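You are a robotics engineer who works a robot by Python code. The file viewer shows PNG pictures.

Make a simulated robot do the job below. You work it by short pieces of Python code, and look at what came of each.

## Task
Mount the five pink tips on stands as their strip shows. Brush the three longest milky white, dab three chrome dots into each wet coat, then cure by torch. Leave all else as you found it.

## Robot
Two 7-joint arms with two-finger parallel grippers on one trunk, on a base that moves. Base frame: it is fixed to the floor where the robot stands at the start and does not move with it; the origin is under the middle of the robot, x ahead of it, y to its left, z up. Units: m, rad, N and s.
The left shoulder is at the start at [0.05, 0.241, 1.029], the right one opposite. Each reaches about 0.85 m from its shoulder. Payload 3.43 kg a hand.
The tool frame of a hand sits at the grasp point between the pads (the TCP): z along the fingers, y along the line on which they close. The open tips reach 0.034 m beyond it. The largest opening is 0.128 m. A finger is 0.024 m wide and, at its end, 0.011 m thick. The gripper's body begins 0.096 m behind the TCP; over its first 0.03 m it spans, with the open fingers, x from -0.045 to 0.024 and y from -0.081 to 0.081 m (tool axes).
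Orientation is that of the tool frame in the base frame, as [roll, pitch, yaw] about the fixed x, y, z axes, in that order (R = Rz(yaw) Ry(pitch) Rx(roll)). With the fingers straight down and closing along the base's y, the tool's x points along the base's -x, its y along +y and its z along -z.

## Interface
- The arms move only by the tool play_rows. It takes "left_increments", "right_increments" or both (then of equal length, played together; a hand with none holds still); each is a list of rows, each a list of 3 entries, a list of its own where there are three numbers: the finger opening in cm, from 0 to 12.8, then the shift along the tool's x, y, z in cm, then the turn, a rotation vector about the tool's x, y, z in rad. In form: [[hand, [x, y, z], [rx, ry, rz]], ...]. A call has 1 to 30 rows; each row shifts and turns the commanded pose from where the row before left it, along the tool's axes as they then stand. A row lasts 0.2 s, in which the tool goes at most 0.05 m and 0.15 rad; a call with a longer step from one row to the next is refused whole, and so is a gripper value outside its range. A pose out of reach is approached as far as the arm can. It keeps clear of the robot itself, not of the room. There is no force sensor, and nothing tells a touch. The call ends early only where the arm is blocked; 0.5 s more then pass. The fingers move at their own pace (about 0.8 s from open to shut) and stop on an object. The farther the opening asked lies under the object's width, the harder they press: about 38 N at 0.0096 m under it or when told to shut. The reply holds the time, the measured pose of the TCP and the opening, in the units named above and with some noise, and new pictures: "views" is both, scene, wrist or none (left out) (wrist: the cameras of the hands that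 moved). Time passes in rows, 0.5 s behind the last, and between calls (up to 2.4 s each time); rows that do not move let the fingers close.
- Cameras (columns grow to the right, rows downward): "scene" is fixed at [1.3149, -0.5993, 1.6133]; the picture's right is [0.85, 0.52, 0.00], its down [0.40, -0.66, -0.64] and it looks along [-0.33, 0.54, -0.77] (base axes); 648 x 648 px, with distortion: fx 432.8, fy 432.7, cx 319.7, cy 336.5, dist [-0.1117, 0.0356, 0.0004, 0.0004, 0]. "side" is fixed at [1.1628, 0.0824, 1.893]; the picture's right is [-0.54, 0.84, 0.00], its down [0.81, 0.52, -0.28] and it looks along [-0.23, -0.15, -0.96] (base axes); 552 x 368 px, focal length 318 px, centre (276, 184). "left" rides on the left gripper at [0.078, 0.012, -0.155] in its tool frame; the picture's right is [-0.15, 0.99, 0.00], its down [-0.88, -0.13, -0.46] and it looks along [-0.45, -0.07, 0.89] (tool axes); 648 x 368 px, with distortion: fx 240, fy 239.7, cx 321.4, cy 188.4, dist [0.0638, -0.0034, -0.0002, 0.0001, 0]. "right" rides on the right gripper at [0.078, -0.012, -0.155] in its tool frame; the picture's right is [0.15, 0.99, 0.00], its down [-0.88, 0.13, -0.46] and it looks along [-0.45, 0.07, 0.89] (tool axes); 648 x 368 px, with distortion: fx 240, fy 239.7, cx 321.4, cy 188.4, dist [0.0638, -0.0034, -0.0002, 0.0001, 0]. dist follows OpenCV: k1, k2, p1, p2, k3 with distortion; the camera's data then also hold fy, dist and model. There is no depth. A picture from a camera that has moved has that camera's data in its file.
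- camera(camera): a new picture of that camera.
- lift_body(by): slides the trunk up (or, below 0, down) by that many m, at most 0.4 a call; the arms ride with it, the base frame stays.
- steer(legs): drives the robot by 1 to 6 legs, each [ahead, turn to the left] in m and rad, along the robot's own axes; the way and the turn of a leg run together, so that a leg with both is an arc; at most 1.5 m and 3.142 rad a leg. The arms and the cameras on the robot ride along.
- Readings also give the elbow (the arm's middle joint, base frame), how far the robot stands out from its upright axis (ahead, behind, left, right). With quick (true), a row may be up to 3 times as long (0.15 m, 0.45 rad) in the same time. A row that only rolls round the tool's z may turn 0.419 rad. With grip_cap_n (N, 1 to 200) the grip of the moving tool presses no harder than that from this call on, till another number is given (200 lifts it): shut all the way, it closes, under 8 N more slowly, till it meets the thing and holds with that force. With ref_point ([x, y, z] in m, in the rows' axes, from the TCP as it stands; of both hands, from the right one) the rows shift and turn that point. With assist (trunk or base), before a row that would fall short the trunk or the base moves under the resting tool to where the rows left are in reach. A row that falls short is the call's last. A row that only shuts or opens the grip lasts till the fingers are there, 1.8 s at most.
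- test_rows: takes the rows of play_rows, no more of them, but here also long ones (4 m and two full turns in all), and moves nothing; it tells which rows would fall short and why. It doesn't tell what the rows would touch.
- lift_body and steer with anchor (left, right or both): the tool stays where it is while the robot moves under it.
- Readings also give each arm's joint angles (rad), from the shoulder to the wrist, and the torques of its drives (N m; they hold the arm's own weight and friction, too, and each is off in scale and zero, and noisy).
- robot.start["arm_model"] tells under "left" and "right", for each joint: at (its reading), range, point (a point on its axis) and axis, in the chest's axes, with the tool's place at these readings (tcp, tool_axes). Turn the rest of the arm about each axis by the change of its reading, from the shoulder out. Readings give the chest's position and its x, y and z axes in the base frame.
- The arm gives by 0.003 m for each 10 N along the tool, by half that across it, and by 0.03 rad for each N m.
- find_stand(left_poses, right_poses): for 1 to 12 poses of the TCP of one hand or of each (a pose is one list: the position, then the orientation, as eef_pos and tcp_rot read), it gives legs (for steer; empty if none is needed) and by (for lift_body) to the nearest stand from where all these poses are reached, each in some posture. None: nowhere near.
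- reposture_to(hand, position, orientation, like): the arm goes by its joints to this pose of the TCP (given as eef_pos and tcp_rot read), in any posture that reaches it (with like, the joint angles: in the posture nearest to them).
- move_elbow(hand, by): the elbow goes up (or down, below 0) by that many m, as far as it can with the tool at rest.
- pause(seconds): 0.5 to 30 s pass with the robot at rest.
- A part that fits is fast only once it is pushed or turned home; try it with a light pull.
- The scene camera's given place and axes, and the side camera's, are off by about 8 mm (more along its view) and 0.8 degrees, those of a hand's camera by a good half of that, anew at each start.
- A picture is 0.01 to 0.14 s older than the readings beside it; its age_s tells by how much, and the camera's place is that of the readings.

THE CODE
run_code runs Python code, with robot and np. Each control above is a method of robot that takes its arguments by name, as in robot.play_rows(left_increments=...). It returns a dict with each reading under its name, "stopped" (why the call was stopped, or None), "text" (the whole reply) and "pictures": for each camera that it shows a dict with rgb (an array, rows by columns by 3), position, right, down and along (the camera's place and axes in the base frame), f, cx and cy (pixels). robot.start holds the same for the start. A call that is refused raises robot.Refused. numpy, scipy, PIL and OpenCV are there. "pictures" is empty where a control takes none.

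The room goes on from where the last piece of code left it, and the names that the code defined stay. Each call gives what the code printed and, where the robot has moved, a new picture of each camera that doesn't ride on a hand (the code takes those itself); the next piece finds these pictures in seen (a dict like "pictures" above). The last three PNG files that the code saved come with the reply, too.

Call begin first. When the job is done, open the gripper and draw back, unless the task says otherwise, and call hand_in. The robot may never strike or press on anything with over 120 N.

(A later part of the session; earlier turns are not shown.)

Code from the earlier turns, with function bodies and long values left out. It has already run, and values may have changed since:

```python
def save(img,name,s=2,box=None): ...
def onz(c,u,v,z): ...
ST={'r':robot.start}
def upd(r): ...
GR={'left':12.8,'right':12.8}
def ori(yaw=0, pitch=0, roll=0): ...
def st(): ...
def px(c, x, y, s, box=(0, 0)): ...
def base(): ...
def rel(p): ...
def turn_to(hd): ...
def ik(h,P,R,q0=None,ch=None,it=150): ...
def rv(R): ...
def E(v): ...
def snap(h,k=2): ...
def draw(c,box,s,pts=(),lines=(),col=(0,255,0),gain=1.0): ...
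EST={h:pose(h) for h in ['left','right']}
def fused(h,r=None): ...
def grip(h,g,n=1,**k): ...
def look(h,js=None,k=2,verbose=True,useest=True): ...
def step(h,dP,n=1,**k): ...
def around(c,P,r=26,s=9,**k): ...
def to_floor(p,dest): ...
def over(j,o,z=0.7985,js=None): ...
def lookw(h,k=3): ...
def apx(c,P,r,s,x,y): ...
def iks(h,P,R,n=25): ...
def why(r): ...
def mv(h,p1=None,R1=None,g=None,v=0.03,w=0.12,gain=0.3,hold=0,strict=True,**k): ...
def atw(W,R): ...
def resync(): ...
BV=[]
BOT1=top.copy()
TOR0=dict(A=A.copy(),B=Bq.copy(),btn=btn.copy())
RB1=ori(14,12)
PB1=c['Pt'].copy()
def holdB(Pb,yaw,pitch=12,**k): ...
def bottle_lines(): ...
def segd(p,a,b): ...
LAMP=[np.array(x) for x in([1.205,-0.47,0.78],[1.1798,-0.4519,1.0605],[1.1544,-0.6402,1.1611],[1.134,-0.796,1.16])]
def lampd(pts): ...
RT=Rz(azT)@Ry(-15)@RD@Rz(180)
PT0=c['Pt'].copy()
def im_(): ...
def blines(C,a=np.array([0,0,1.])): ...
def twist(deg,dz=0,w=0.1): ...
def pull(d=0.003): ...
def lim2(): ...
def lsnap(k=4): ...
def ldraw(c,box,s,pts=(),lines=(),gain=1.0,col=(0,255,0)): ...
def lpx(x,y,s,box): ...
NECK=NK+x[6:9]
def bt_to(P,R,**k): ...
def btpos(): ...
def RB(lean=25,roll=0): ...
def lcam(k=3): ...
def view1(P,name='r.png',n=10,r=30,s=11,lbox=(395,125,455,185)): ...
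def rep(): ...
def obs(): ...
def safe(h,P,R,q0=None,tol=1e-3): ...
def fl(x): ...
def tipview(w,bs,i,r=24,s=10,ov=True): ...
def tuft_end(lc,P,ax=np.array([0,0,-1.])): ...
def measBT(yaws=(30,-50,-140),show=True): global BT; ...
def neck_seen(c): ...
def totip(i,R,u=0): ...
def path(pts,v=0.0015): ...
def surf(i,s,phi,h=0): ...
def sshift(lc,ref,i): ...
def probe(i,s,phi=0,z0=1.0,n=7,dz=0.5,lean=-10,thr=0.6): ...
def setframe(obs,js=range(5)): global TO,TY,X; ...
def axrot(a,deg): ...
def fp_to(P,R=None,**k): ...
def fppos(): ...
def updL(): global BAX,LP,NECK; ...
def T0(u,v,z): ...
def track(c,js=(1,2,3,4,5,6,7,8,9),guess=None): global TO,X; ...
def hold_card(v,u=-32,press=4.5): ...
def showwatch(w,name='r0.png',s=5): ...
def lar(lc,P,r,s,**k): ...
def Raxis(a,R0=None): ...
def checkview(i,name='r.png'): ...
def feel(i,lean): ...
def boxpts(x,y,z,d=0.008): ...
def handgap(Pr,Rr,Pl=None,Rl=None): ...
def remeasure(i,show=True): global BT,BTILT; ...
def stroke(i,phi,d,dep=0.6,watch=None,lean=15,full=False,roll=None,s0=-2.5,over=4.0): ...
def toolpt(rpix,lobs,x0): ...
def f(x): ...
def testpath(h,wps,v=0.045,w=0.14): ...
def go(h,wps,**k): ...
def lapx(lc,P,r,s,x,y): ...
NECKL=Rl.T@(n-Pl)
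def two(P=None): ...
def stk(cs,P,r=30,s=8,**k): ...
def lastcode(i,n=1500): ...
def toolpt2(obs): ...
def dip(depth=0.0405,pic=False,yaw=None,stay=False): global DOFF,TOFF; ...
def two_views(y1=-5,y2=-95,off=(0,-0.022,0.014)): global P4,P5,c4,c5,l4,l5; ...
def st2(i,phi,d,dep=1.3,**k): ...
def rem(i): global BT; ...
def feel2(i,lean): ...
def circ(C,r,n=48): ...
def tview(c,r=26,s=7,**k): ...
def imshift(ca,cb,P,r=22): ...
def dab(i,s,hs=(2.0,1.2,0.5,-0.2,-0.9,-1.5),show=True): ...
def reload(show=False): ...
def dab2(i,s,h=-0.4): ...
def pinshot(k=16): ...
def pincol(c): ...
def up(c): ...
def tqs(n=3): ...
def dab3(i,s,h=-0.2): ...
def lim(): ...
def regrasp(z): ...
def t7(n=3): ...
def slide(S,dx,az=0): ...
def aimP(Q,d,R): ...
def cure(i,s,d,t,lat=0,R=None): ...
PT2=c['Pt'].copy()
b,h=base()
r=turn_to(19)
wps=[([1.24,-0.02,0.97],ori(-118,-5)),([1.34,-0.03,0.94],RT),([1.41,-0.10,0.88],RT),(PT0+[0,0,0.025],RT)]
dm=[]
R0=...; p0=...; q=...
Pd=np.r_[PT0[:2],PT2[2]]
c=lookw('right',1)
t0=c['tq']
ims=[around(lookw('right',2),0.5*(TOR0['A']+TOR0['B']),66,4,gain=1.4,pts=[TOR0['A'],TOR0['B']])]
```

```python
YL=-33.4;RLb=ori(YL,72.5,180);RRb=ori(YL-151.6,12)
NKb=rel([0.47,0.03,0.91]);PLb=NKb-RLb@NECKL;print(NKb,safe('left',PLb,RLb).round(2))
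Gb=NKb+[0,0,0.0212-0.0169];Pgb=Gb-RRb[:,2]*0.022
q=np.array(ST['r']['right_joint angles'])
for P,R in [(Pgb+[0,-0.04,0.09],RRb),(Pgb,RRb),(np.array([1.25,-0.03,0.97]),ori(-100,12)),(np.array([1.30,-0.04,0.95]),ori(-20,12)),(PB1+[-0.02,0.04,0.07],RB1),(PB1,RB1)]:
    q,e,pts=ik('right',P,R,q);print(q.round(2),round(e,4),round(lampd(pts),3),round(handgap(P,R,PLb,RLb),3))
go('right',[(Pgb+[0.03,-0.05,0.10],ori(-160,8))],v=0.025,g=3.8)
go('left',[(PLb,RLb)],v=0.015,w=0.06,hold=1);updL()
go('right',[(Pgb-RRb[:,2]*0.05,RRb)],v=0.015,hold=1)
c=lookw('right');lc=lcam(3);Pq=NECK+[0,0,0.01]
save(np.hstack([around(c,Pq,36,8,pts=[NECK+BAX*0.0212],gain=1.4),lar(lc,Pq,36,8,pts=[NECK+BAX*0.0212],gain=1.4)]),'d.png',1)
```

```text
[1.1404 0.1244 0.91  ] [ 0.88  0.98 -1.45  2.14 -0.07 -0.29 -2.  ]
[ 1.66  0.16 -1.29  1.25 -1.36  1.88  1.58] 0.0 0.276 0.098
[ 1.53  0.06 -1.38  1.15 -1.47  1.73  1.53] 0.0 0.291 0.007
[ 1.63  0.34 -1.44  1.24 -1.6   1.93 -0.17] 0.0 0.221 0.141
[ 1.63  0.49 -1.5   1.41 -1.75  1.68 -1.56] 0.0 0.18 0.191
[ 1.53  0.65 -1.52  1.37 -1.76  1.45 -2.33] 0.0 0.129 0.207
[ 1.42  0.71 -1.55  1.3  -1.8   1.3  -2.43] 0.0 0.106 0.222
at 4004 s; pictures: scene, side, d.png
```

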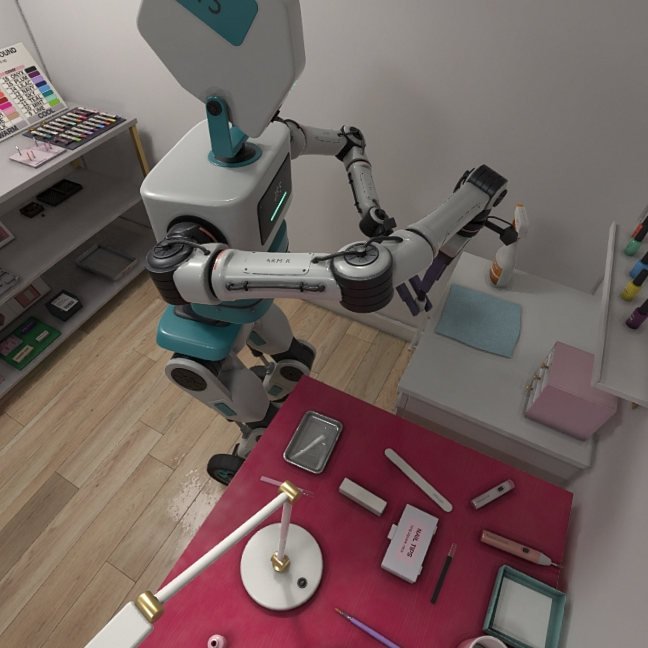

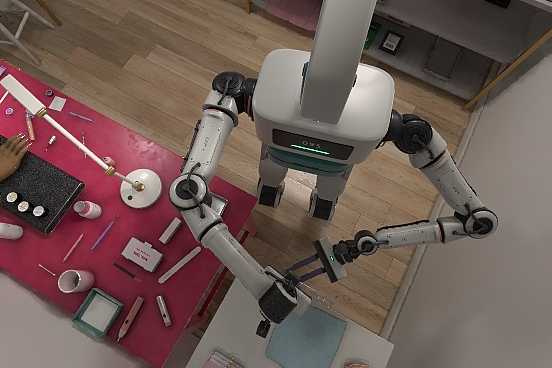

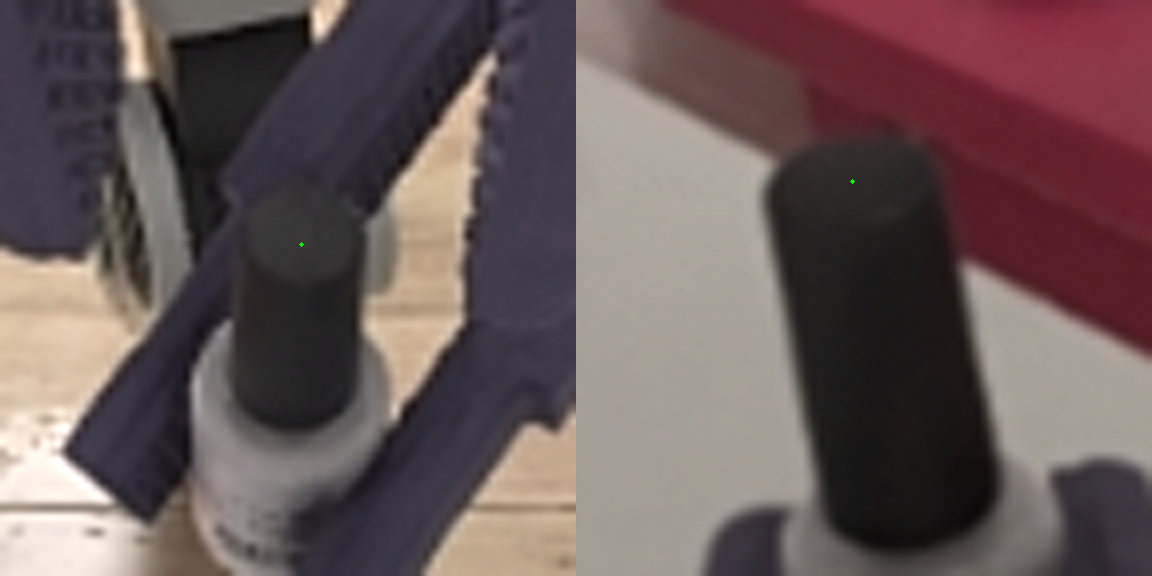

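```python
import inspect
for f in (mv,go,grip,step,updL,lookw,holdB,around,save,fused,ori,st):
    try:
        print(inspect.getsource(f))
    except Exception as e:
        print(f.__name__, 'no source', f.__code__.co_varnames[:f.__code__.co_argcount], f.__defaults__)
print(Pgb, RRb, NECK, PLb, PB1, BOT1)
print(EST)
```

```text
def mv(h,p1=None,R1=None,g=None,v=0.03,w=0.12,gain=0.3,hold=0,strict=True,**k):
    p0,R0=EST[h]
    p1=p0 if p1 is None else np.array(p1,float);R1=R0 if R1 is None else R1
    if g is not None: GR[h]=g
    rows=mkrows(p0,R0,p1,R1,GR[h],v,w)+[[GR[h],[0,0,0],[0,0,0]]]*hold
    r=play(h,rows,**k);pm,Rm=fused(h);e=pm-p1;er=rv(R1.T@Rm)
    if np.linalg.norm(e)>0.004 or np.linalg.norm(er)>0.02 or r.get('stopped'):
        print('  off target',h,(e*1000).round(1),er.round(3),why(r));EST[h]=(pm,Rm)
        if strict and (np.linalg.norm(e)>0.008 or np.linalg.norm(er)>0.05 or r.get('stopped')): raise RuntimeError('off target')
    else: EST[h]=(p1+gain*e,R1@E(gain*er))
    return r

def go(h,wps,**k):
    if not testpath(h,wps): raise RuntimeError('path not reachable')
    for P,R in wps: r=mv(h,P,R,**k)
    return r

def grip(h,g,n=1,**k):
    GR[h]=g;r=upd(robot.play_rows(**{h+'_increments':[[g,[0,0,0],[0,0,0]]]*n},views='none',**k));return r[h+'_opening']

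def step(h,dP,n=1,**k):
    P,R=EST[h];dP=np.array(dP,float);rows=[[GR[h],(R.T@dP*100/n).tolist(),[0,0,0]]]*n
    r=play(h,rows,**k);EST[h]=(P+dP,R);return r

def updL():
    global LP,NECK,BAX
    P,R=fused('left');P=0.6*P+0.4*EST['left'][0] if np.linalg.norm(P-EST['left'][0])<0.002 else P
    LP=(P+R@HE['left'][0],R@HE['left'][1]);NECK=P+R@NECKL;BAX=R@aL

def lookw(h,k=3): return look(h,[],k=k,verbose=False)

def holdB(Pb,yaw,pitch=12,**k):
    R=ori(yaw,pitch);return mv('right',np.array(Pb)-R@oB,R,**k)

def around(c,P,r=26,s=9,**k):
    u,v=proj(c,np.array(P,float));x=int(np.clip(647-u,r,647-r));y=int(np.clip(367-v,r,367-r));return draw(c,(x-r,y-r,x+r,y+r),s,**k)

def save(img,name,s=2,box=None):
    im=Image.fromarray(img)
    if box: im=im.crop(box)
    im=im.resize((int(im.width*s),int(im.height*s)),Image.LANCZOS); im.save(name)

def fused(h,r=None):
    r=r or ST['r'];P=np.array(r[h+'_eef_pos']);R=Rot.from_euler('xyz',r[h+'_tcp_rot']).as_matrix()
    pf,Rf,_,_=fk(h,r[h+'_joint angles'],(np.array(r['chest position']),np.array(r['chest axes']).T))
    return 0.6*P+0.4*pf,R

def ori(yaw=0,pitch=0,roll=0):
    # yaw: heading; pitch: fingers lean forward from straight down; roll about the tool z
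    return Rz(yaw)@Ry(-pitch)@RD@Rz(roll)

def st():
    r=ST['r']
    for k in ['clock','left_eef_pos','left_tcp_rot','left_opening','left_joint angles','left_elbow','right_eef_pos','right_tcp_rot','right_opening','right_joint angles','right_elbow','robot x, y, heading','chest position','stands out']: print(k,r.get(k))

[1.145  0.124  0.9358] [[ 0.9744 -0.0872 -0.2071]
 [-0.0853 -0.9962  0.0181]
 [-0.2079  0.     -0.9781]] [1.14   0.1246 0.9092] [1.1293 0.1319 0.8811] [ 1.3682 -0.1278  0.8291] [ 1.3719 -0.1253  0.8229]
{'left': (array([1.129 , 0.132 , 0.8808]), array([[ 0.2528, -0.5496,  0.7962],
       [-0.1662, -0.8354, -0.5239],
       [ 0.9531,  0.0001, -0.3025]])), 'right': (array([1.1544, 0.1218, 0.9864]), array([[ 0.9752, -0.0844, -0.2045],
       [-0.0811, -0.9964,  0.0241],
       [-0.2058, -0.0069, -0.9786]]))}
at 4004 s; pictures: none, as the robot has not moved
```

```python
updL();print(NECK,BAX)
G=NECK+np.array([0,0,0.0043]);Pg=G-RRb[:,2]*0.022;print(Pg,Pgb)
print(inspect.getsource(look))
r=mv('right',Pg-RRb[:,2]*0.02,RRb,v=0.012,hold=2)
c=lookw('right');print(type(c))
img=c['rgb'] if isinstance(c,dict) else None
save(img[::-1,::-1].copy(),'a.png',2)
cl=lookw('left');save(cl['rgb'],'b.png',2)
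```

```text
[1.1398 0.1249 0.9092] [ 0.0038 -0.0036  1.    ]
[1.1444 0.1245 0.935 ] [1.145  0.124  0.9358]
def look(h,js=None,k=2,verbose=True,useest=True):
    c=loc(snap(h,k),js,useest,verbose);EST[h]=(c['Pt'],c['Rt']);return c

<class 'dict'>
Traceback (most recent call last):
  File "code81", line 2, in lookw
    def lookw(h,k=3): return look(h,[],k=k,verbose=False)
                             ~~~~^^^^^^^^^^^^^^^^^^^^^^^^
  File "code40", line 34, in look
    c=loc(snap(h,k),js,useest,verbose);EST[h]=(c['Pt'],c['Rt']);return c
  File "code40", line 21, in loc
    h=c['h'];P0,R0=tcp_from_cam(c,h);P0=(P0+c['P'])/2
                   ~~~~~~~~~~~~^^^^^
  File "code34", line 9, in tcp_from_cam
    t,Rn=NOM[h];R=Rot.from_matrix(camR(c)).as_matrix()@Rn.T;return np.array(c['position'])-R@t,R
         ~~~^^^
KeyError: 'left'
at 4006 s; pictures: scene, side, a.png
```

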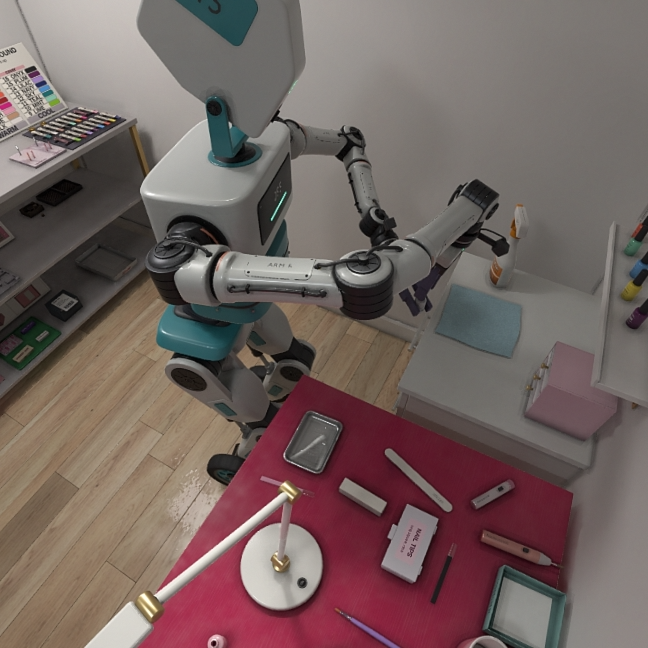

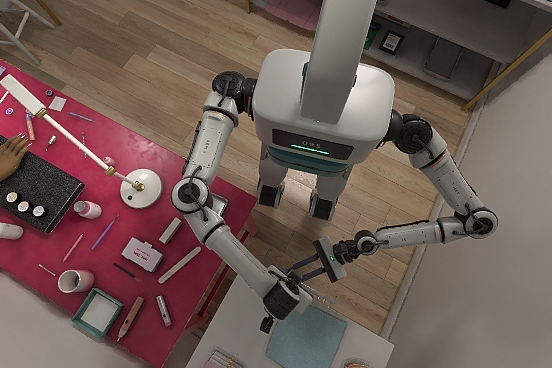

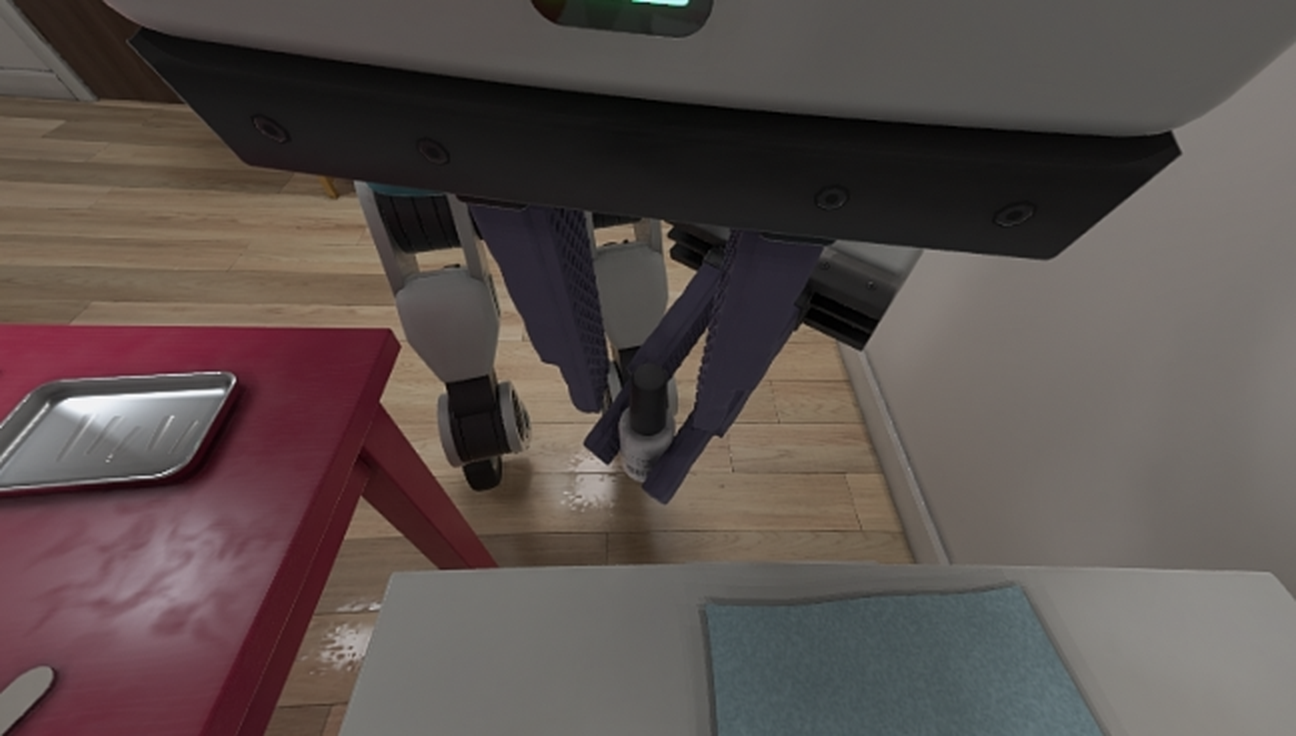

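```python
r=mv('right',Pg,RRb,v=0.008,hold=3)
c=lookw('right');print(EST['right'][0],Pg, ST['r']['right_opening'])
save(c['rgb'][::-1,::-1].copy(),'a.png',5,box=(240,110,410,270))
s0=robot.start['pictures']['scene']['rgb'];save(s0,'b.png',1.5)
```

```text
[1.1445 0.1244 0.9351] [1.1444 0.1245 0.935 ] 0.0378
at 4008 s; pictures: scene, side, a.png, b.png
```

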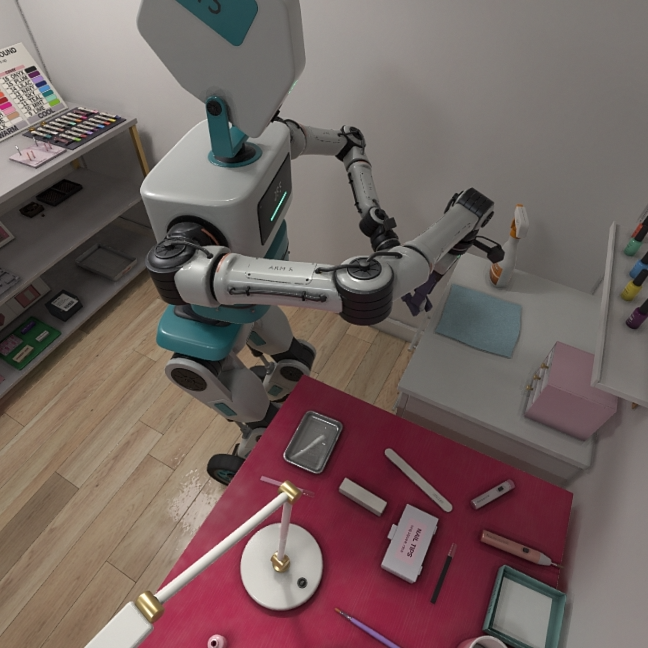

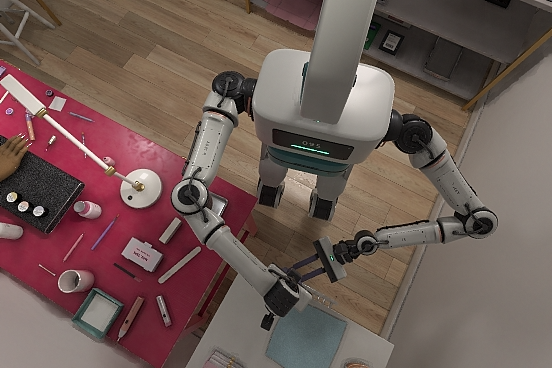

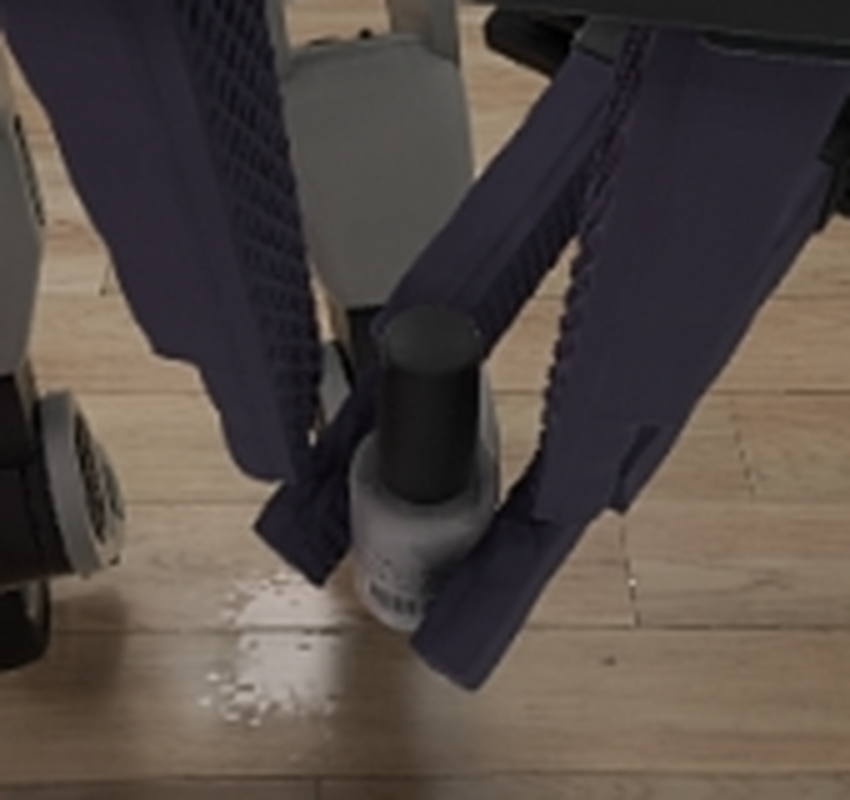

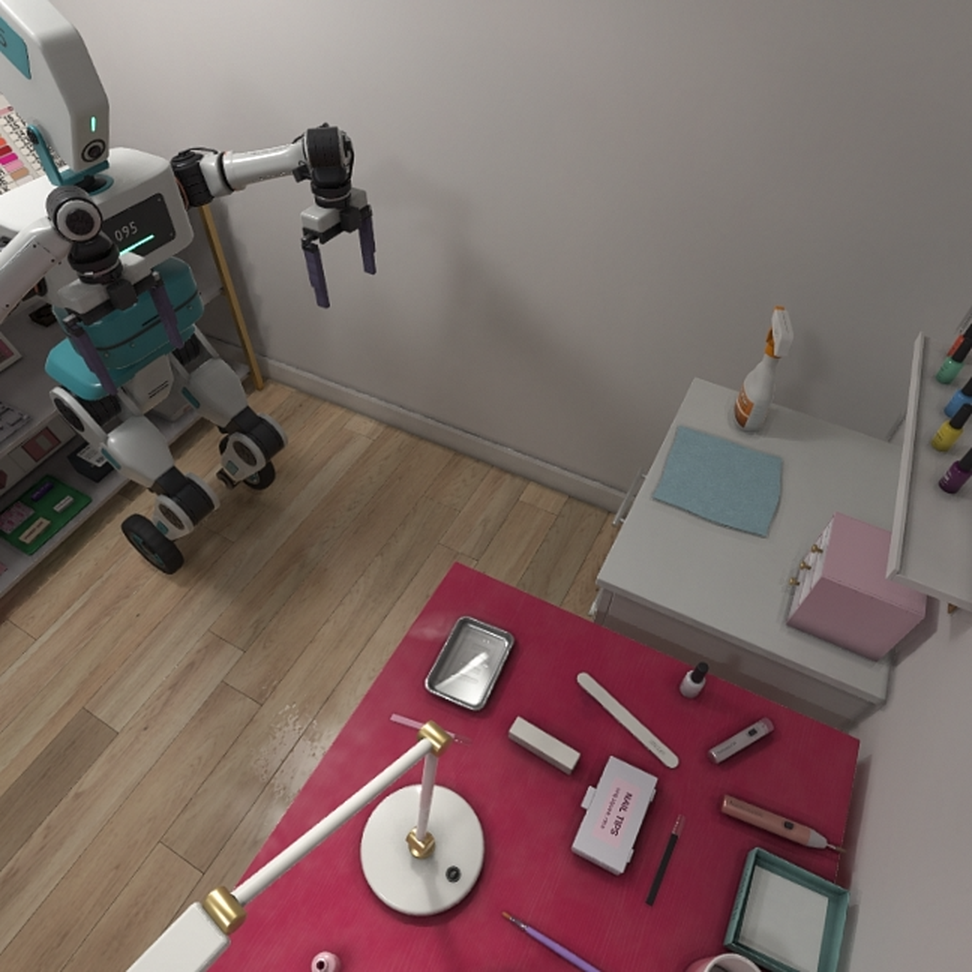

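```python
print(grip('right',0,2,grip_cap_n=30));print(grip('right',0,2))
c=lookw('right');save(c['rgb'][::-1,::-1].copy(),'a.png',5,box=(240,110,410,270))
print(ST['r']['right_opening'],ST['r']['left_opening'],EST['right'][0])
```

```text
0.0168
0.0168
0.0168 0.0244 [1.1446 0.1246 0.9351]
at 4010 s; pictures: scene, side, a.png
```

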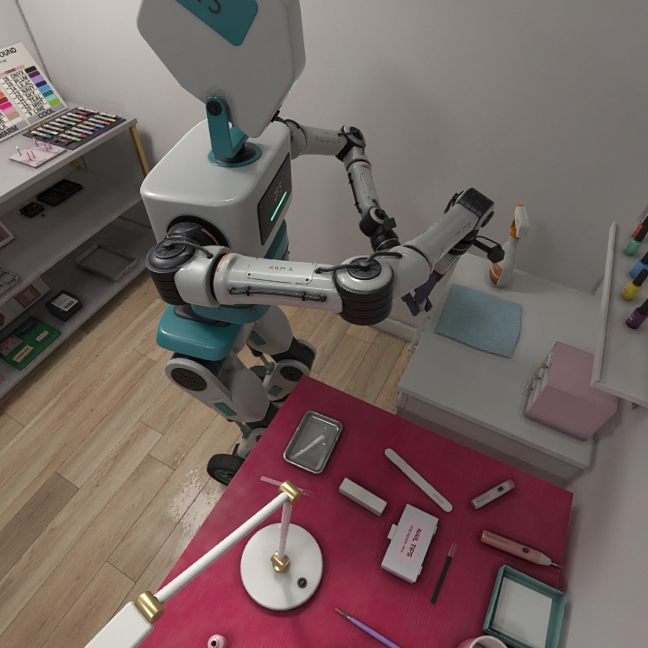

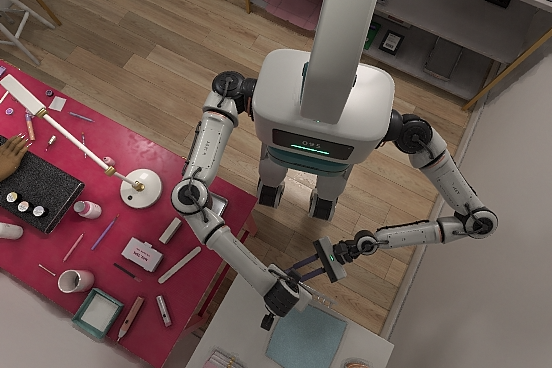

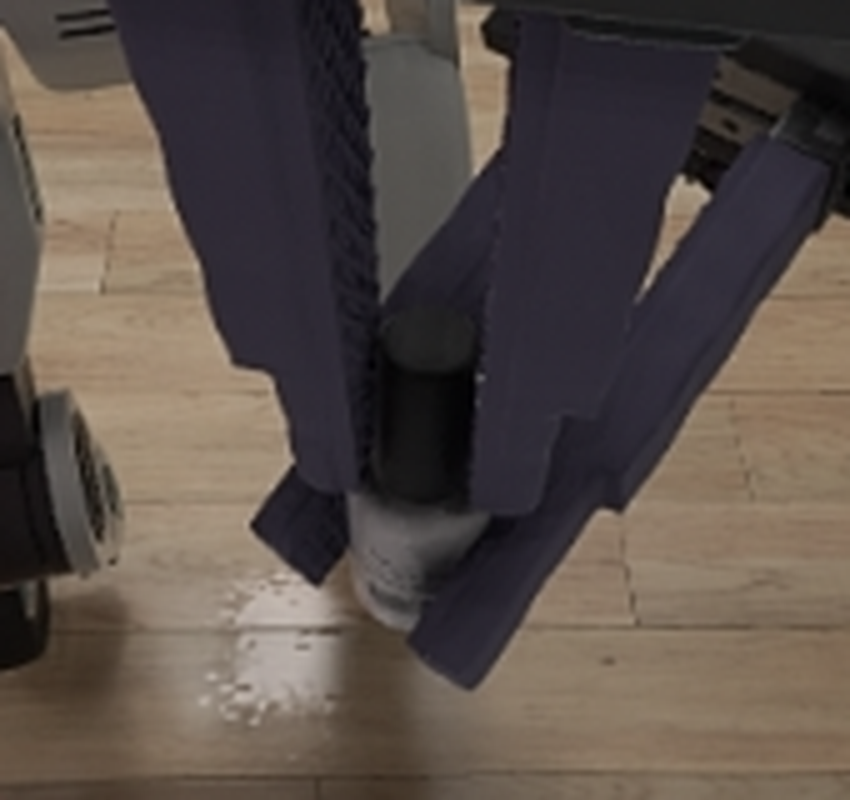

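```python
print(grip('left',3.0,2));print(grip('left',5,2))
c=lookw('right');save(c['rgb'][::-1,::-1].copy(),'a.png',5,box=(240,110,410,270))
P,R=EST['left'];r=mv('left',P-R[:,2]*0.03+np.array([0,0,-0.004]),R,v=0.01)
P,R=EST['left'];r=mv('left',P-R[:,2]*0.06,R,v=0.02)
c=lookw('right');save(c['rgb'][::-1,::-1].copy(),'b.png',5,box=(240,110,410,270))
st()
```

```text
0.0305
0.0504
clock 4015.4
left_eef_pos [1.0578, 0.1786, 0.9029]
left_tcp_rot [3.141, -1.26, -0.582]
left_opening 0.0504
left_joint angles [0.75, 1.3, -1.36, 2.328, -0.271, -0.168, -1.817]
left_elbow [0.6486, 0.4838, 1.0638]
right_eef_pos [1.1444, 0.1255, 0.9353]
right_tcp_rot [3.14, 0.21, -0.089]
right_opening 0.0168
right_joint angles [1.655, 0.068, -1.604, 1.143, -1.274, 1.597, 1.501]
right_elbow [1.125, -0.1709, 1.1593]
robot x, y, heading [0.7068, -0.0593, 0.337]
chest position [0.7071, -0.0603, 1.1363]
stands out [0.604, 0.28, 0.598, 0.303]
at 4015 s; pictures: scene, side, a.png, b.png
```

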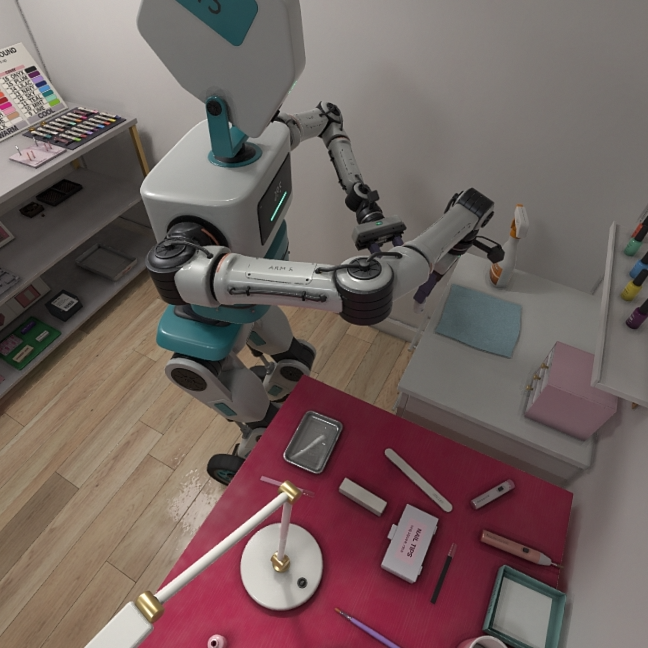

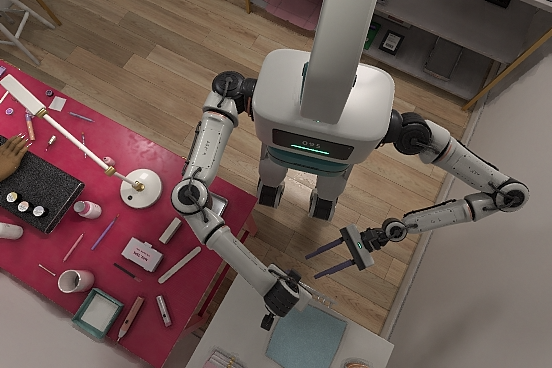

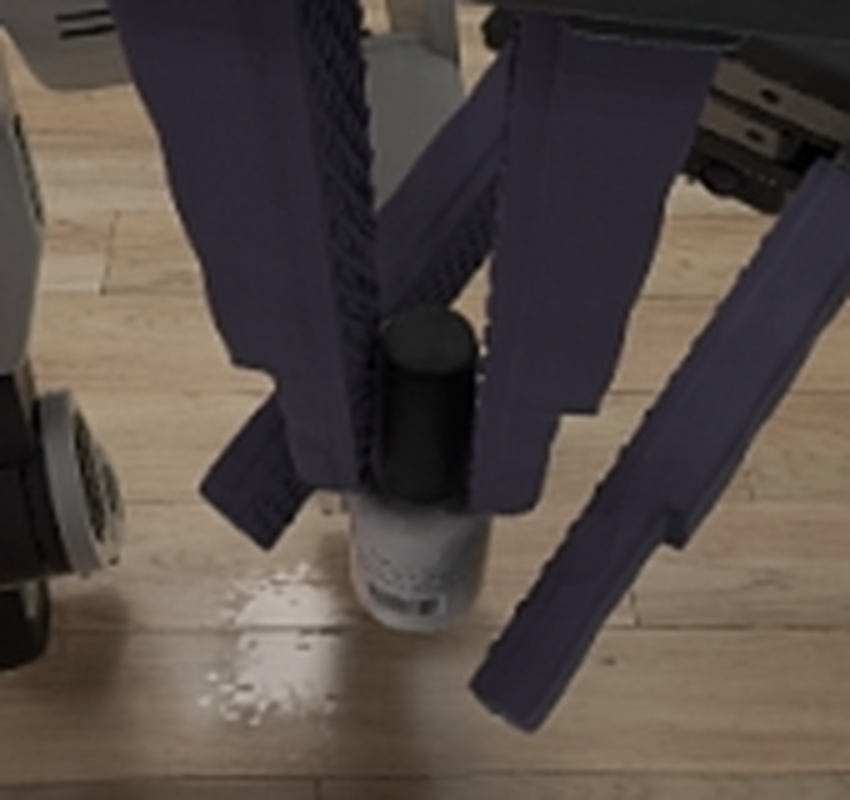

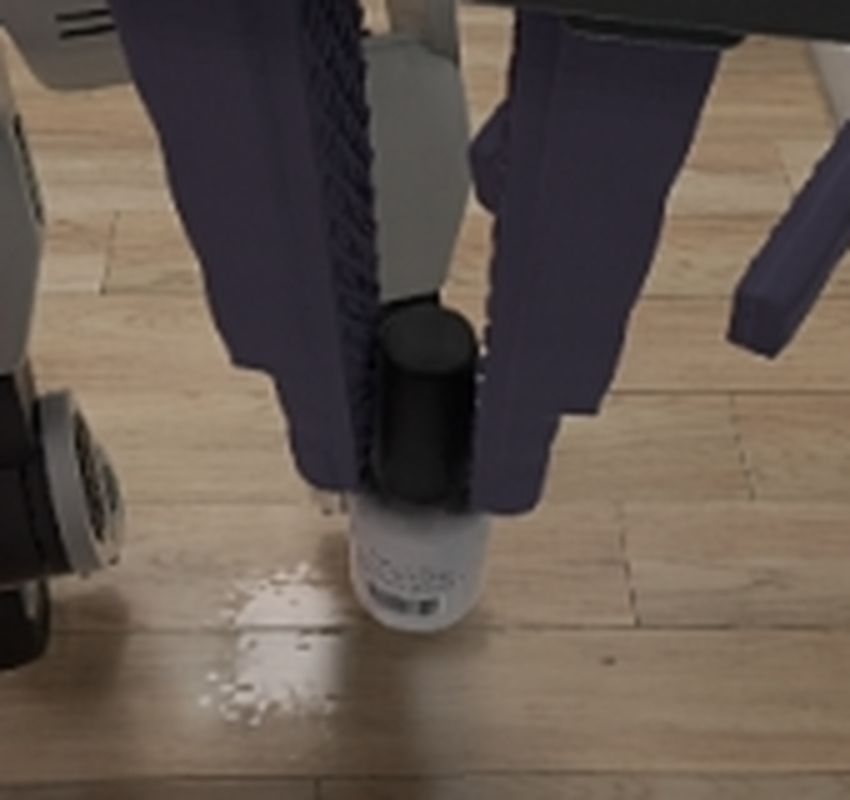

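```python
r=mv('right',[1.18,0.08,0.97],ori(-170,12),v=0.02,w=0.08)
print(ST['r']['right_elbow'],ST['r']['right_joint angles'])
r=go('right',[((1.25,-0.03,0.97),ori(-100,12))],v=0.02,w=0.1)
print(ST['r']['right_elbow'],ST['r']['right_joint angles'],ST['r']['right_opening'])
```

```text
[1.129, -0.1949, 1.1806] [1.703, 0.14, -1.578, 1.105, -1.267, 1.728, 1.147]
[1.1348, -0.255, 1.1886] [1.784, 0.339, -1.672, 1.232, -1.41, 1.815, -0.18] 0.0168
at 4020 s; pictures: scene, side
```

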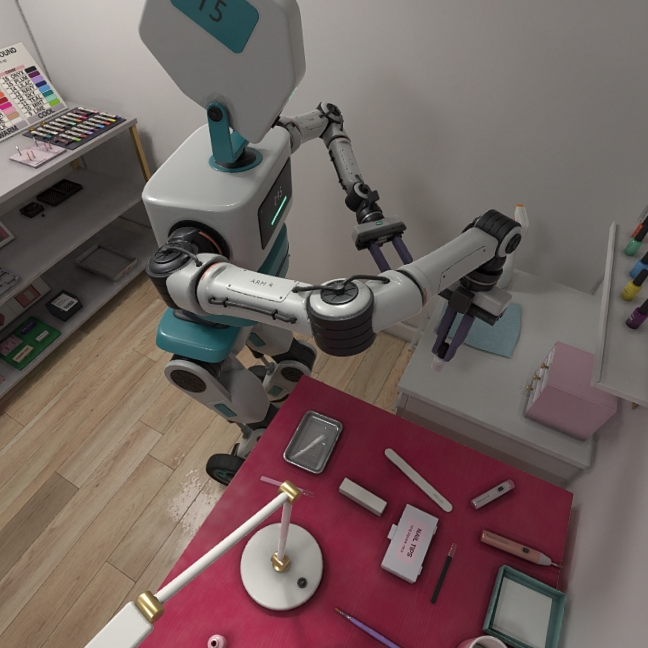

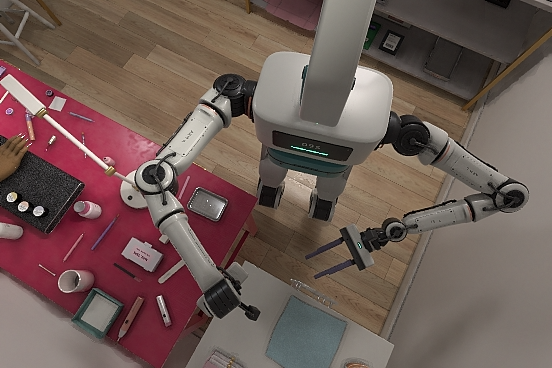

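```python
r=go('right',[((1.30,-0.04,0.95),ori(-20,12))],v=0.02,w=0.1)
print(ST['r']['right_elbow'],ST['r']['right_joint angles'],ST['r']['right_opening'])
r=go('right',[(np.array(PB1)+np.array([-0.02,0.04,0.07]),RB1)],v=0.02,w=0.1)
print(ST['r']['right_elbow'],ST['r']['right_joint angles'],ST['r']['right_opening'])
c=lookw('right');save(c['rgb'][::-1,::-1].copy(),'a.png',2)
print(EST['right'][0],RB1)
```

```text
[1.141, -0.301, 1.1791] [1.742, 0.482, -1.677, 1.403, -1.627, 1.578, -1.552] 0.0168
[1.1319, -0.3475, 1.146] [1.635, 0.642, -1.679, 1.358, -1.658, 1.368, -2.323] 0.0168
[ 1.3487 -0.0878  0.8989] [[-0.9491 -0.2419  0.2017]
 [-0.2366  0.9703  0.0503]
 [-0.2079  0.     -0.9781]]
at 4026 s; pictures: scene, side, a.png
```

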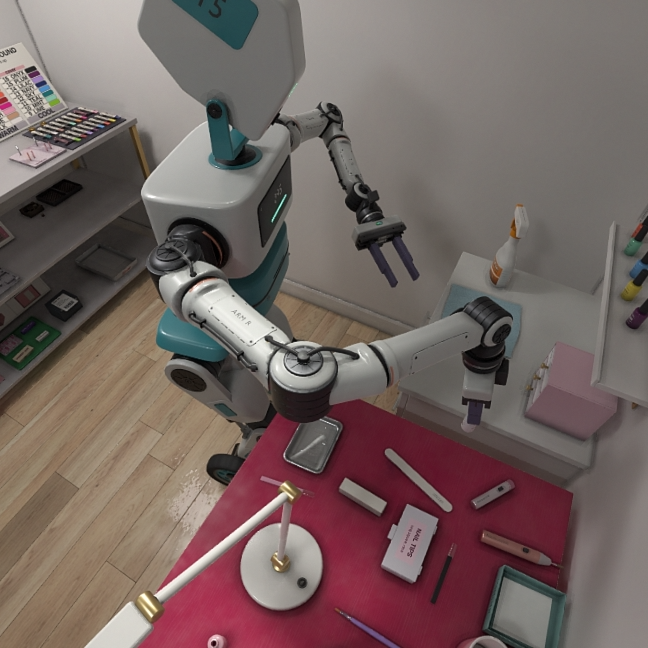

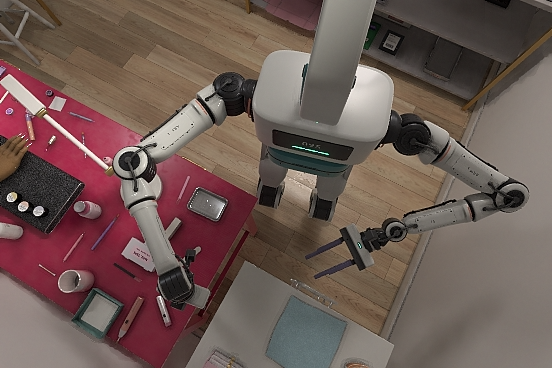

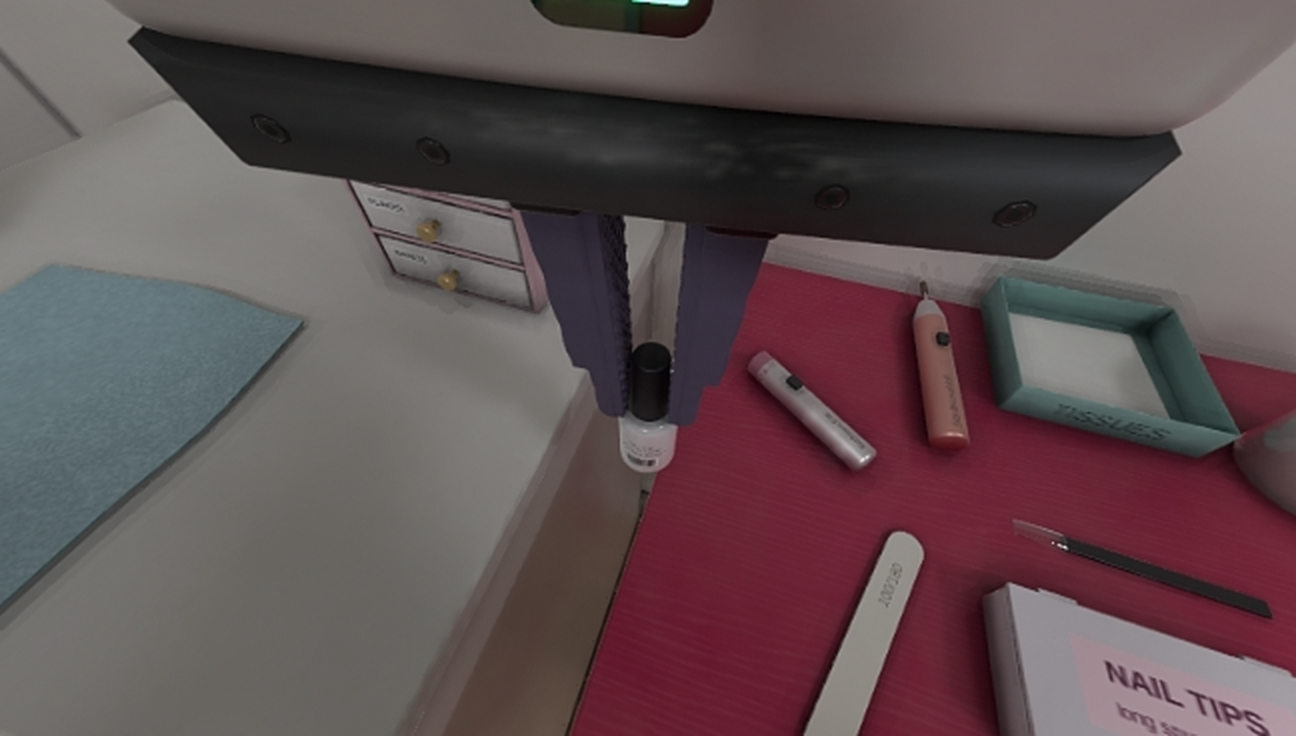

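```python
r=go('right',[(np.array(PB1)+np.array([0,0,0.03]),RB1)],v=0.012,w=0.1)
print(ST['r']['right_elbow'],ST['r']['right_joint angles'])
r=mv('right',np.array(PB1)+np.array([0,0,0.007]),RB1,v=0.006,hold=2)
c=lookw('right');save(c['rgb'][::-1,::-1].copy(),'a.png',5,box=(240,110,410,270))
print(EST['right'][0],ST['r']['right_elbow'],[k for k in ST['r'] if 'torq' in k])
```

```text
[1.1255, -0.3691, 1.1277] [1.564, 0.71, -1.693, 1.319, -1.684, 1.281, -2.423]
[ 1.3682 -0.1269  0.836 ] [1.1281, -0.3646, 1.1176] ['left_joint torques', 'right_joint torques']
at 4029 s; pictures: scene, side, a.png
```

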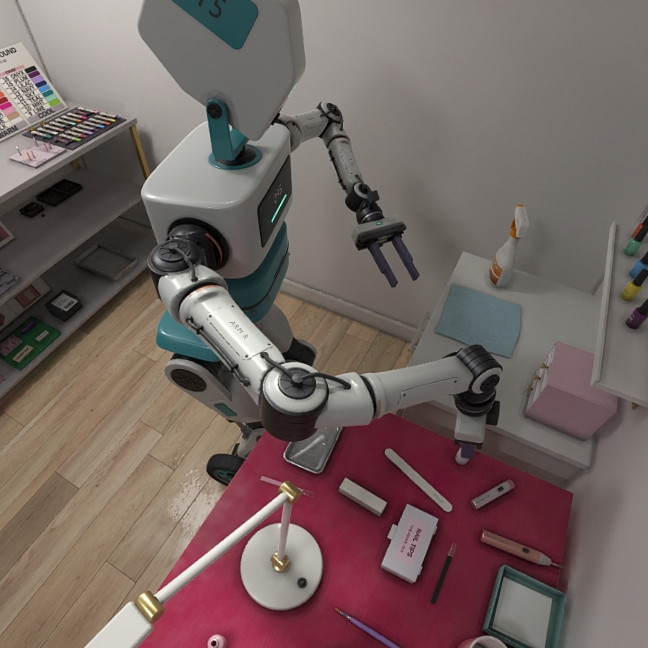

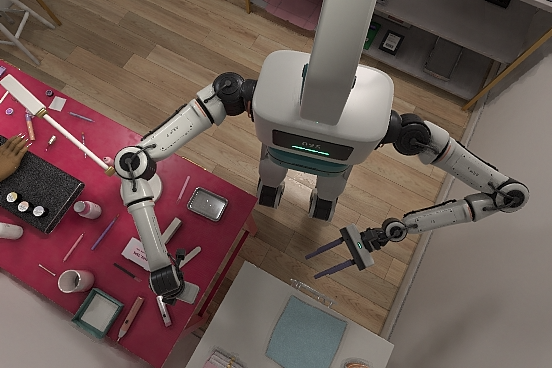

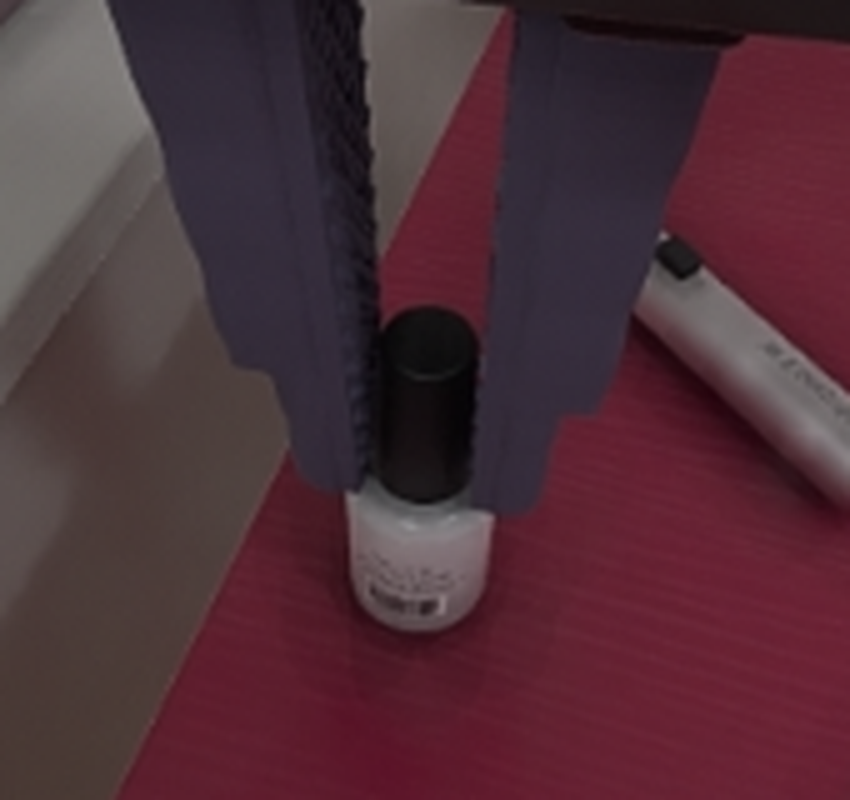

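```python
def rd():
    zs=[];ts=[]
    for i in range(3):
        r=upd(robot.play_rows(right_increments=[[GR['right'],[0,0,0],[0,0,0]]],views='none'))
        zs.append(fused('right')[0][2]);ts.append(r['right_joint torques'])
    return np.mean(zs),np.mean(ts,0)
z0,t0=rd();print(EST['right'][0][2],z0,t0.round(2))
for i in range(8):
    step('right',[0,0,-0.001]);z,t=rd();lag=z-(z0-0.001*(i+1))
    print(i,round(EST['right'][0][2],4),round(z,4),'lag',round(lag*1000,2),(t-t0).round(2))
    if lag>0.0009: break
c=snap('right',3);save(c['rgb'][::-1,::-1].copy(),'a.png',5,box=(240,110,410,270))
```

```text
0.8360422198483616 0.835808066331471 [14.68  0.72  6.42 -0.27 -0.09 -0.2   0.07]
0 0.835 0.8354 lag 0.61 [ 0.13  0.14 -0.01  0.11  0.    0.   -0.02]
1 0.834 0.8347 lag 0.92 [-0.15  0.26 -0.01  0.12 -0.02 -0.03 -0.01]
at 4034 s; pictures: scene, side, a.png
```

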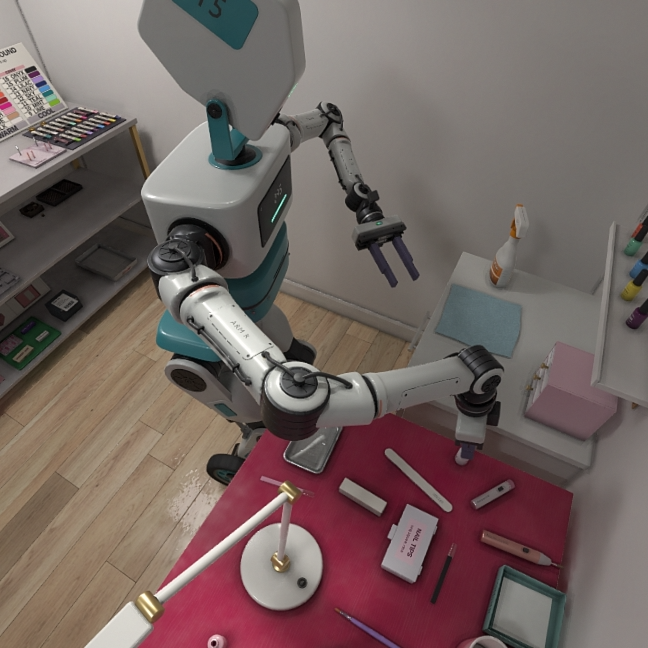

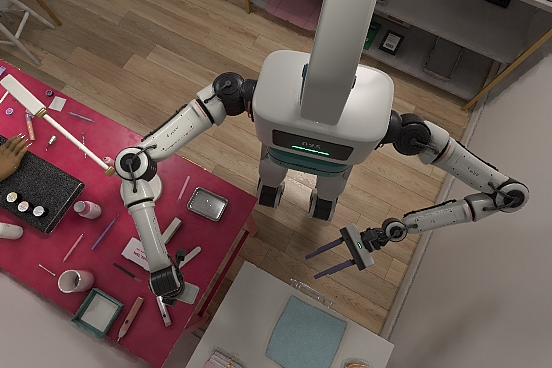

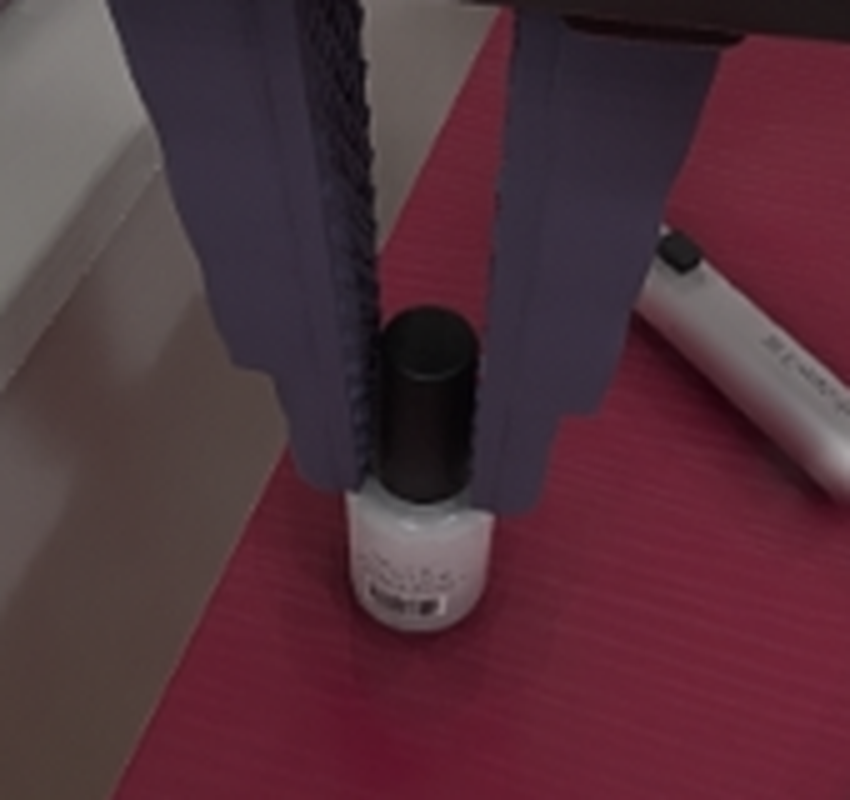

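```python
for i in range(9):
    step('right',[0,0,-0.001]);z,t=rd()
    print(i,round(EST['right'][0][2],4),round(z,4),(t-t0).round(2))
    if (t-t0)[0]<-1.3 or z<0.8265: break
c=snap('right',3);save(c['rgb'][::-1,::-1].copy(),'a.png',5,box=(240,110,410,270))
```

```text
0 0.833 0.8331 [-0.34 -0.12  0.05  0.02 -0.01 -0.    0.01]
1 0.832 0.833 [-0.16  0.24 -0.02  0.16 -0.01 -0.04 -0.  ]
2 0.831 0.8318 [-0.18 -0.05  0.04  0.13 -0.03 -0.01  0.  ]
3 0.83 0.8299 [-0.25 -0.28  0.02  0.14  0.   -0.04  0.01]
4 0.829 0.8297 [ 0.06  0.18 -0.05  0.12 -0.01 -0.04 -0.  ]
5 0.828 0.8296 [-0.2  -0.22  0.12  0.25 -0.01 -0.01  0.02]
6 0.827 0.8295 [-0.28  0.24 -0.08 -0.08 -0.01 -0.01 -0.03]
7 0.826 0.8297 [-1.44  0.26 -0.75  0.44  0.12  0.03  0.03]
at 4046 s; pictures: scene, side, a.png
```

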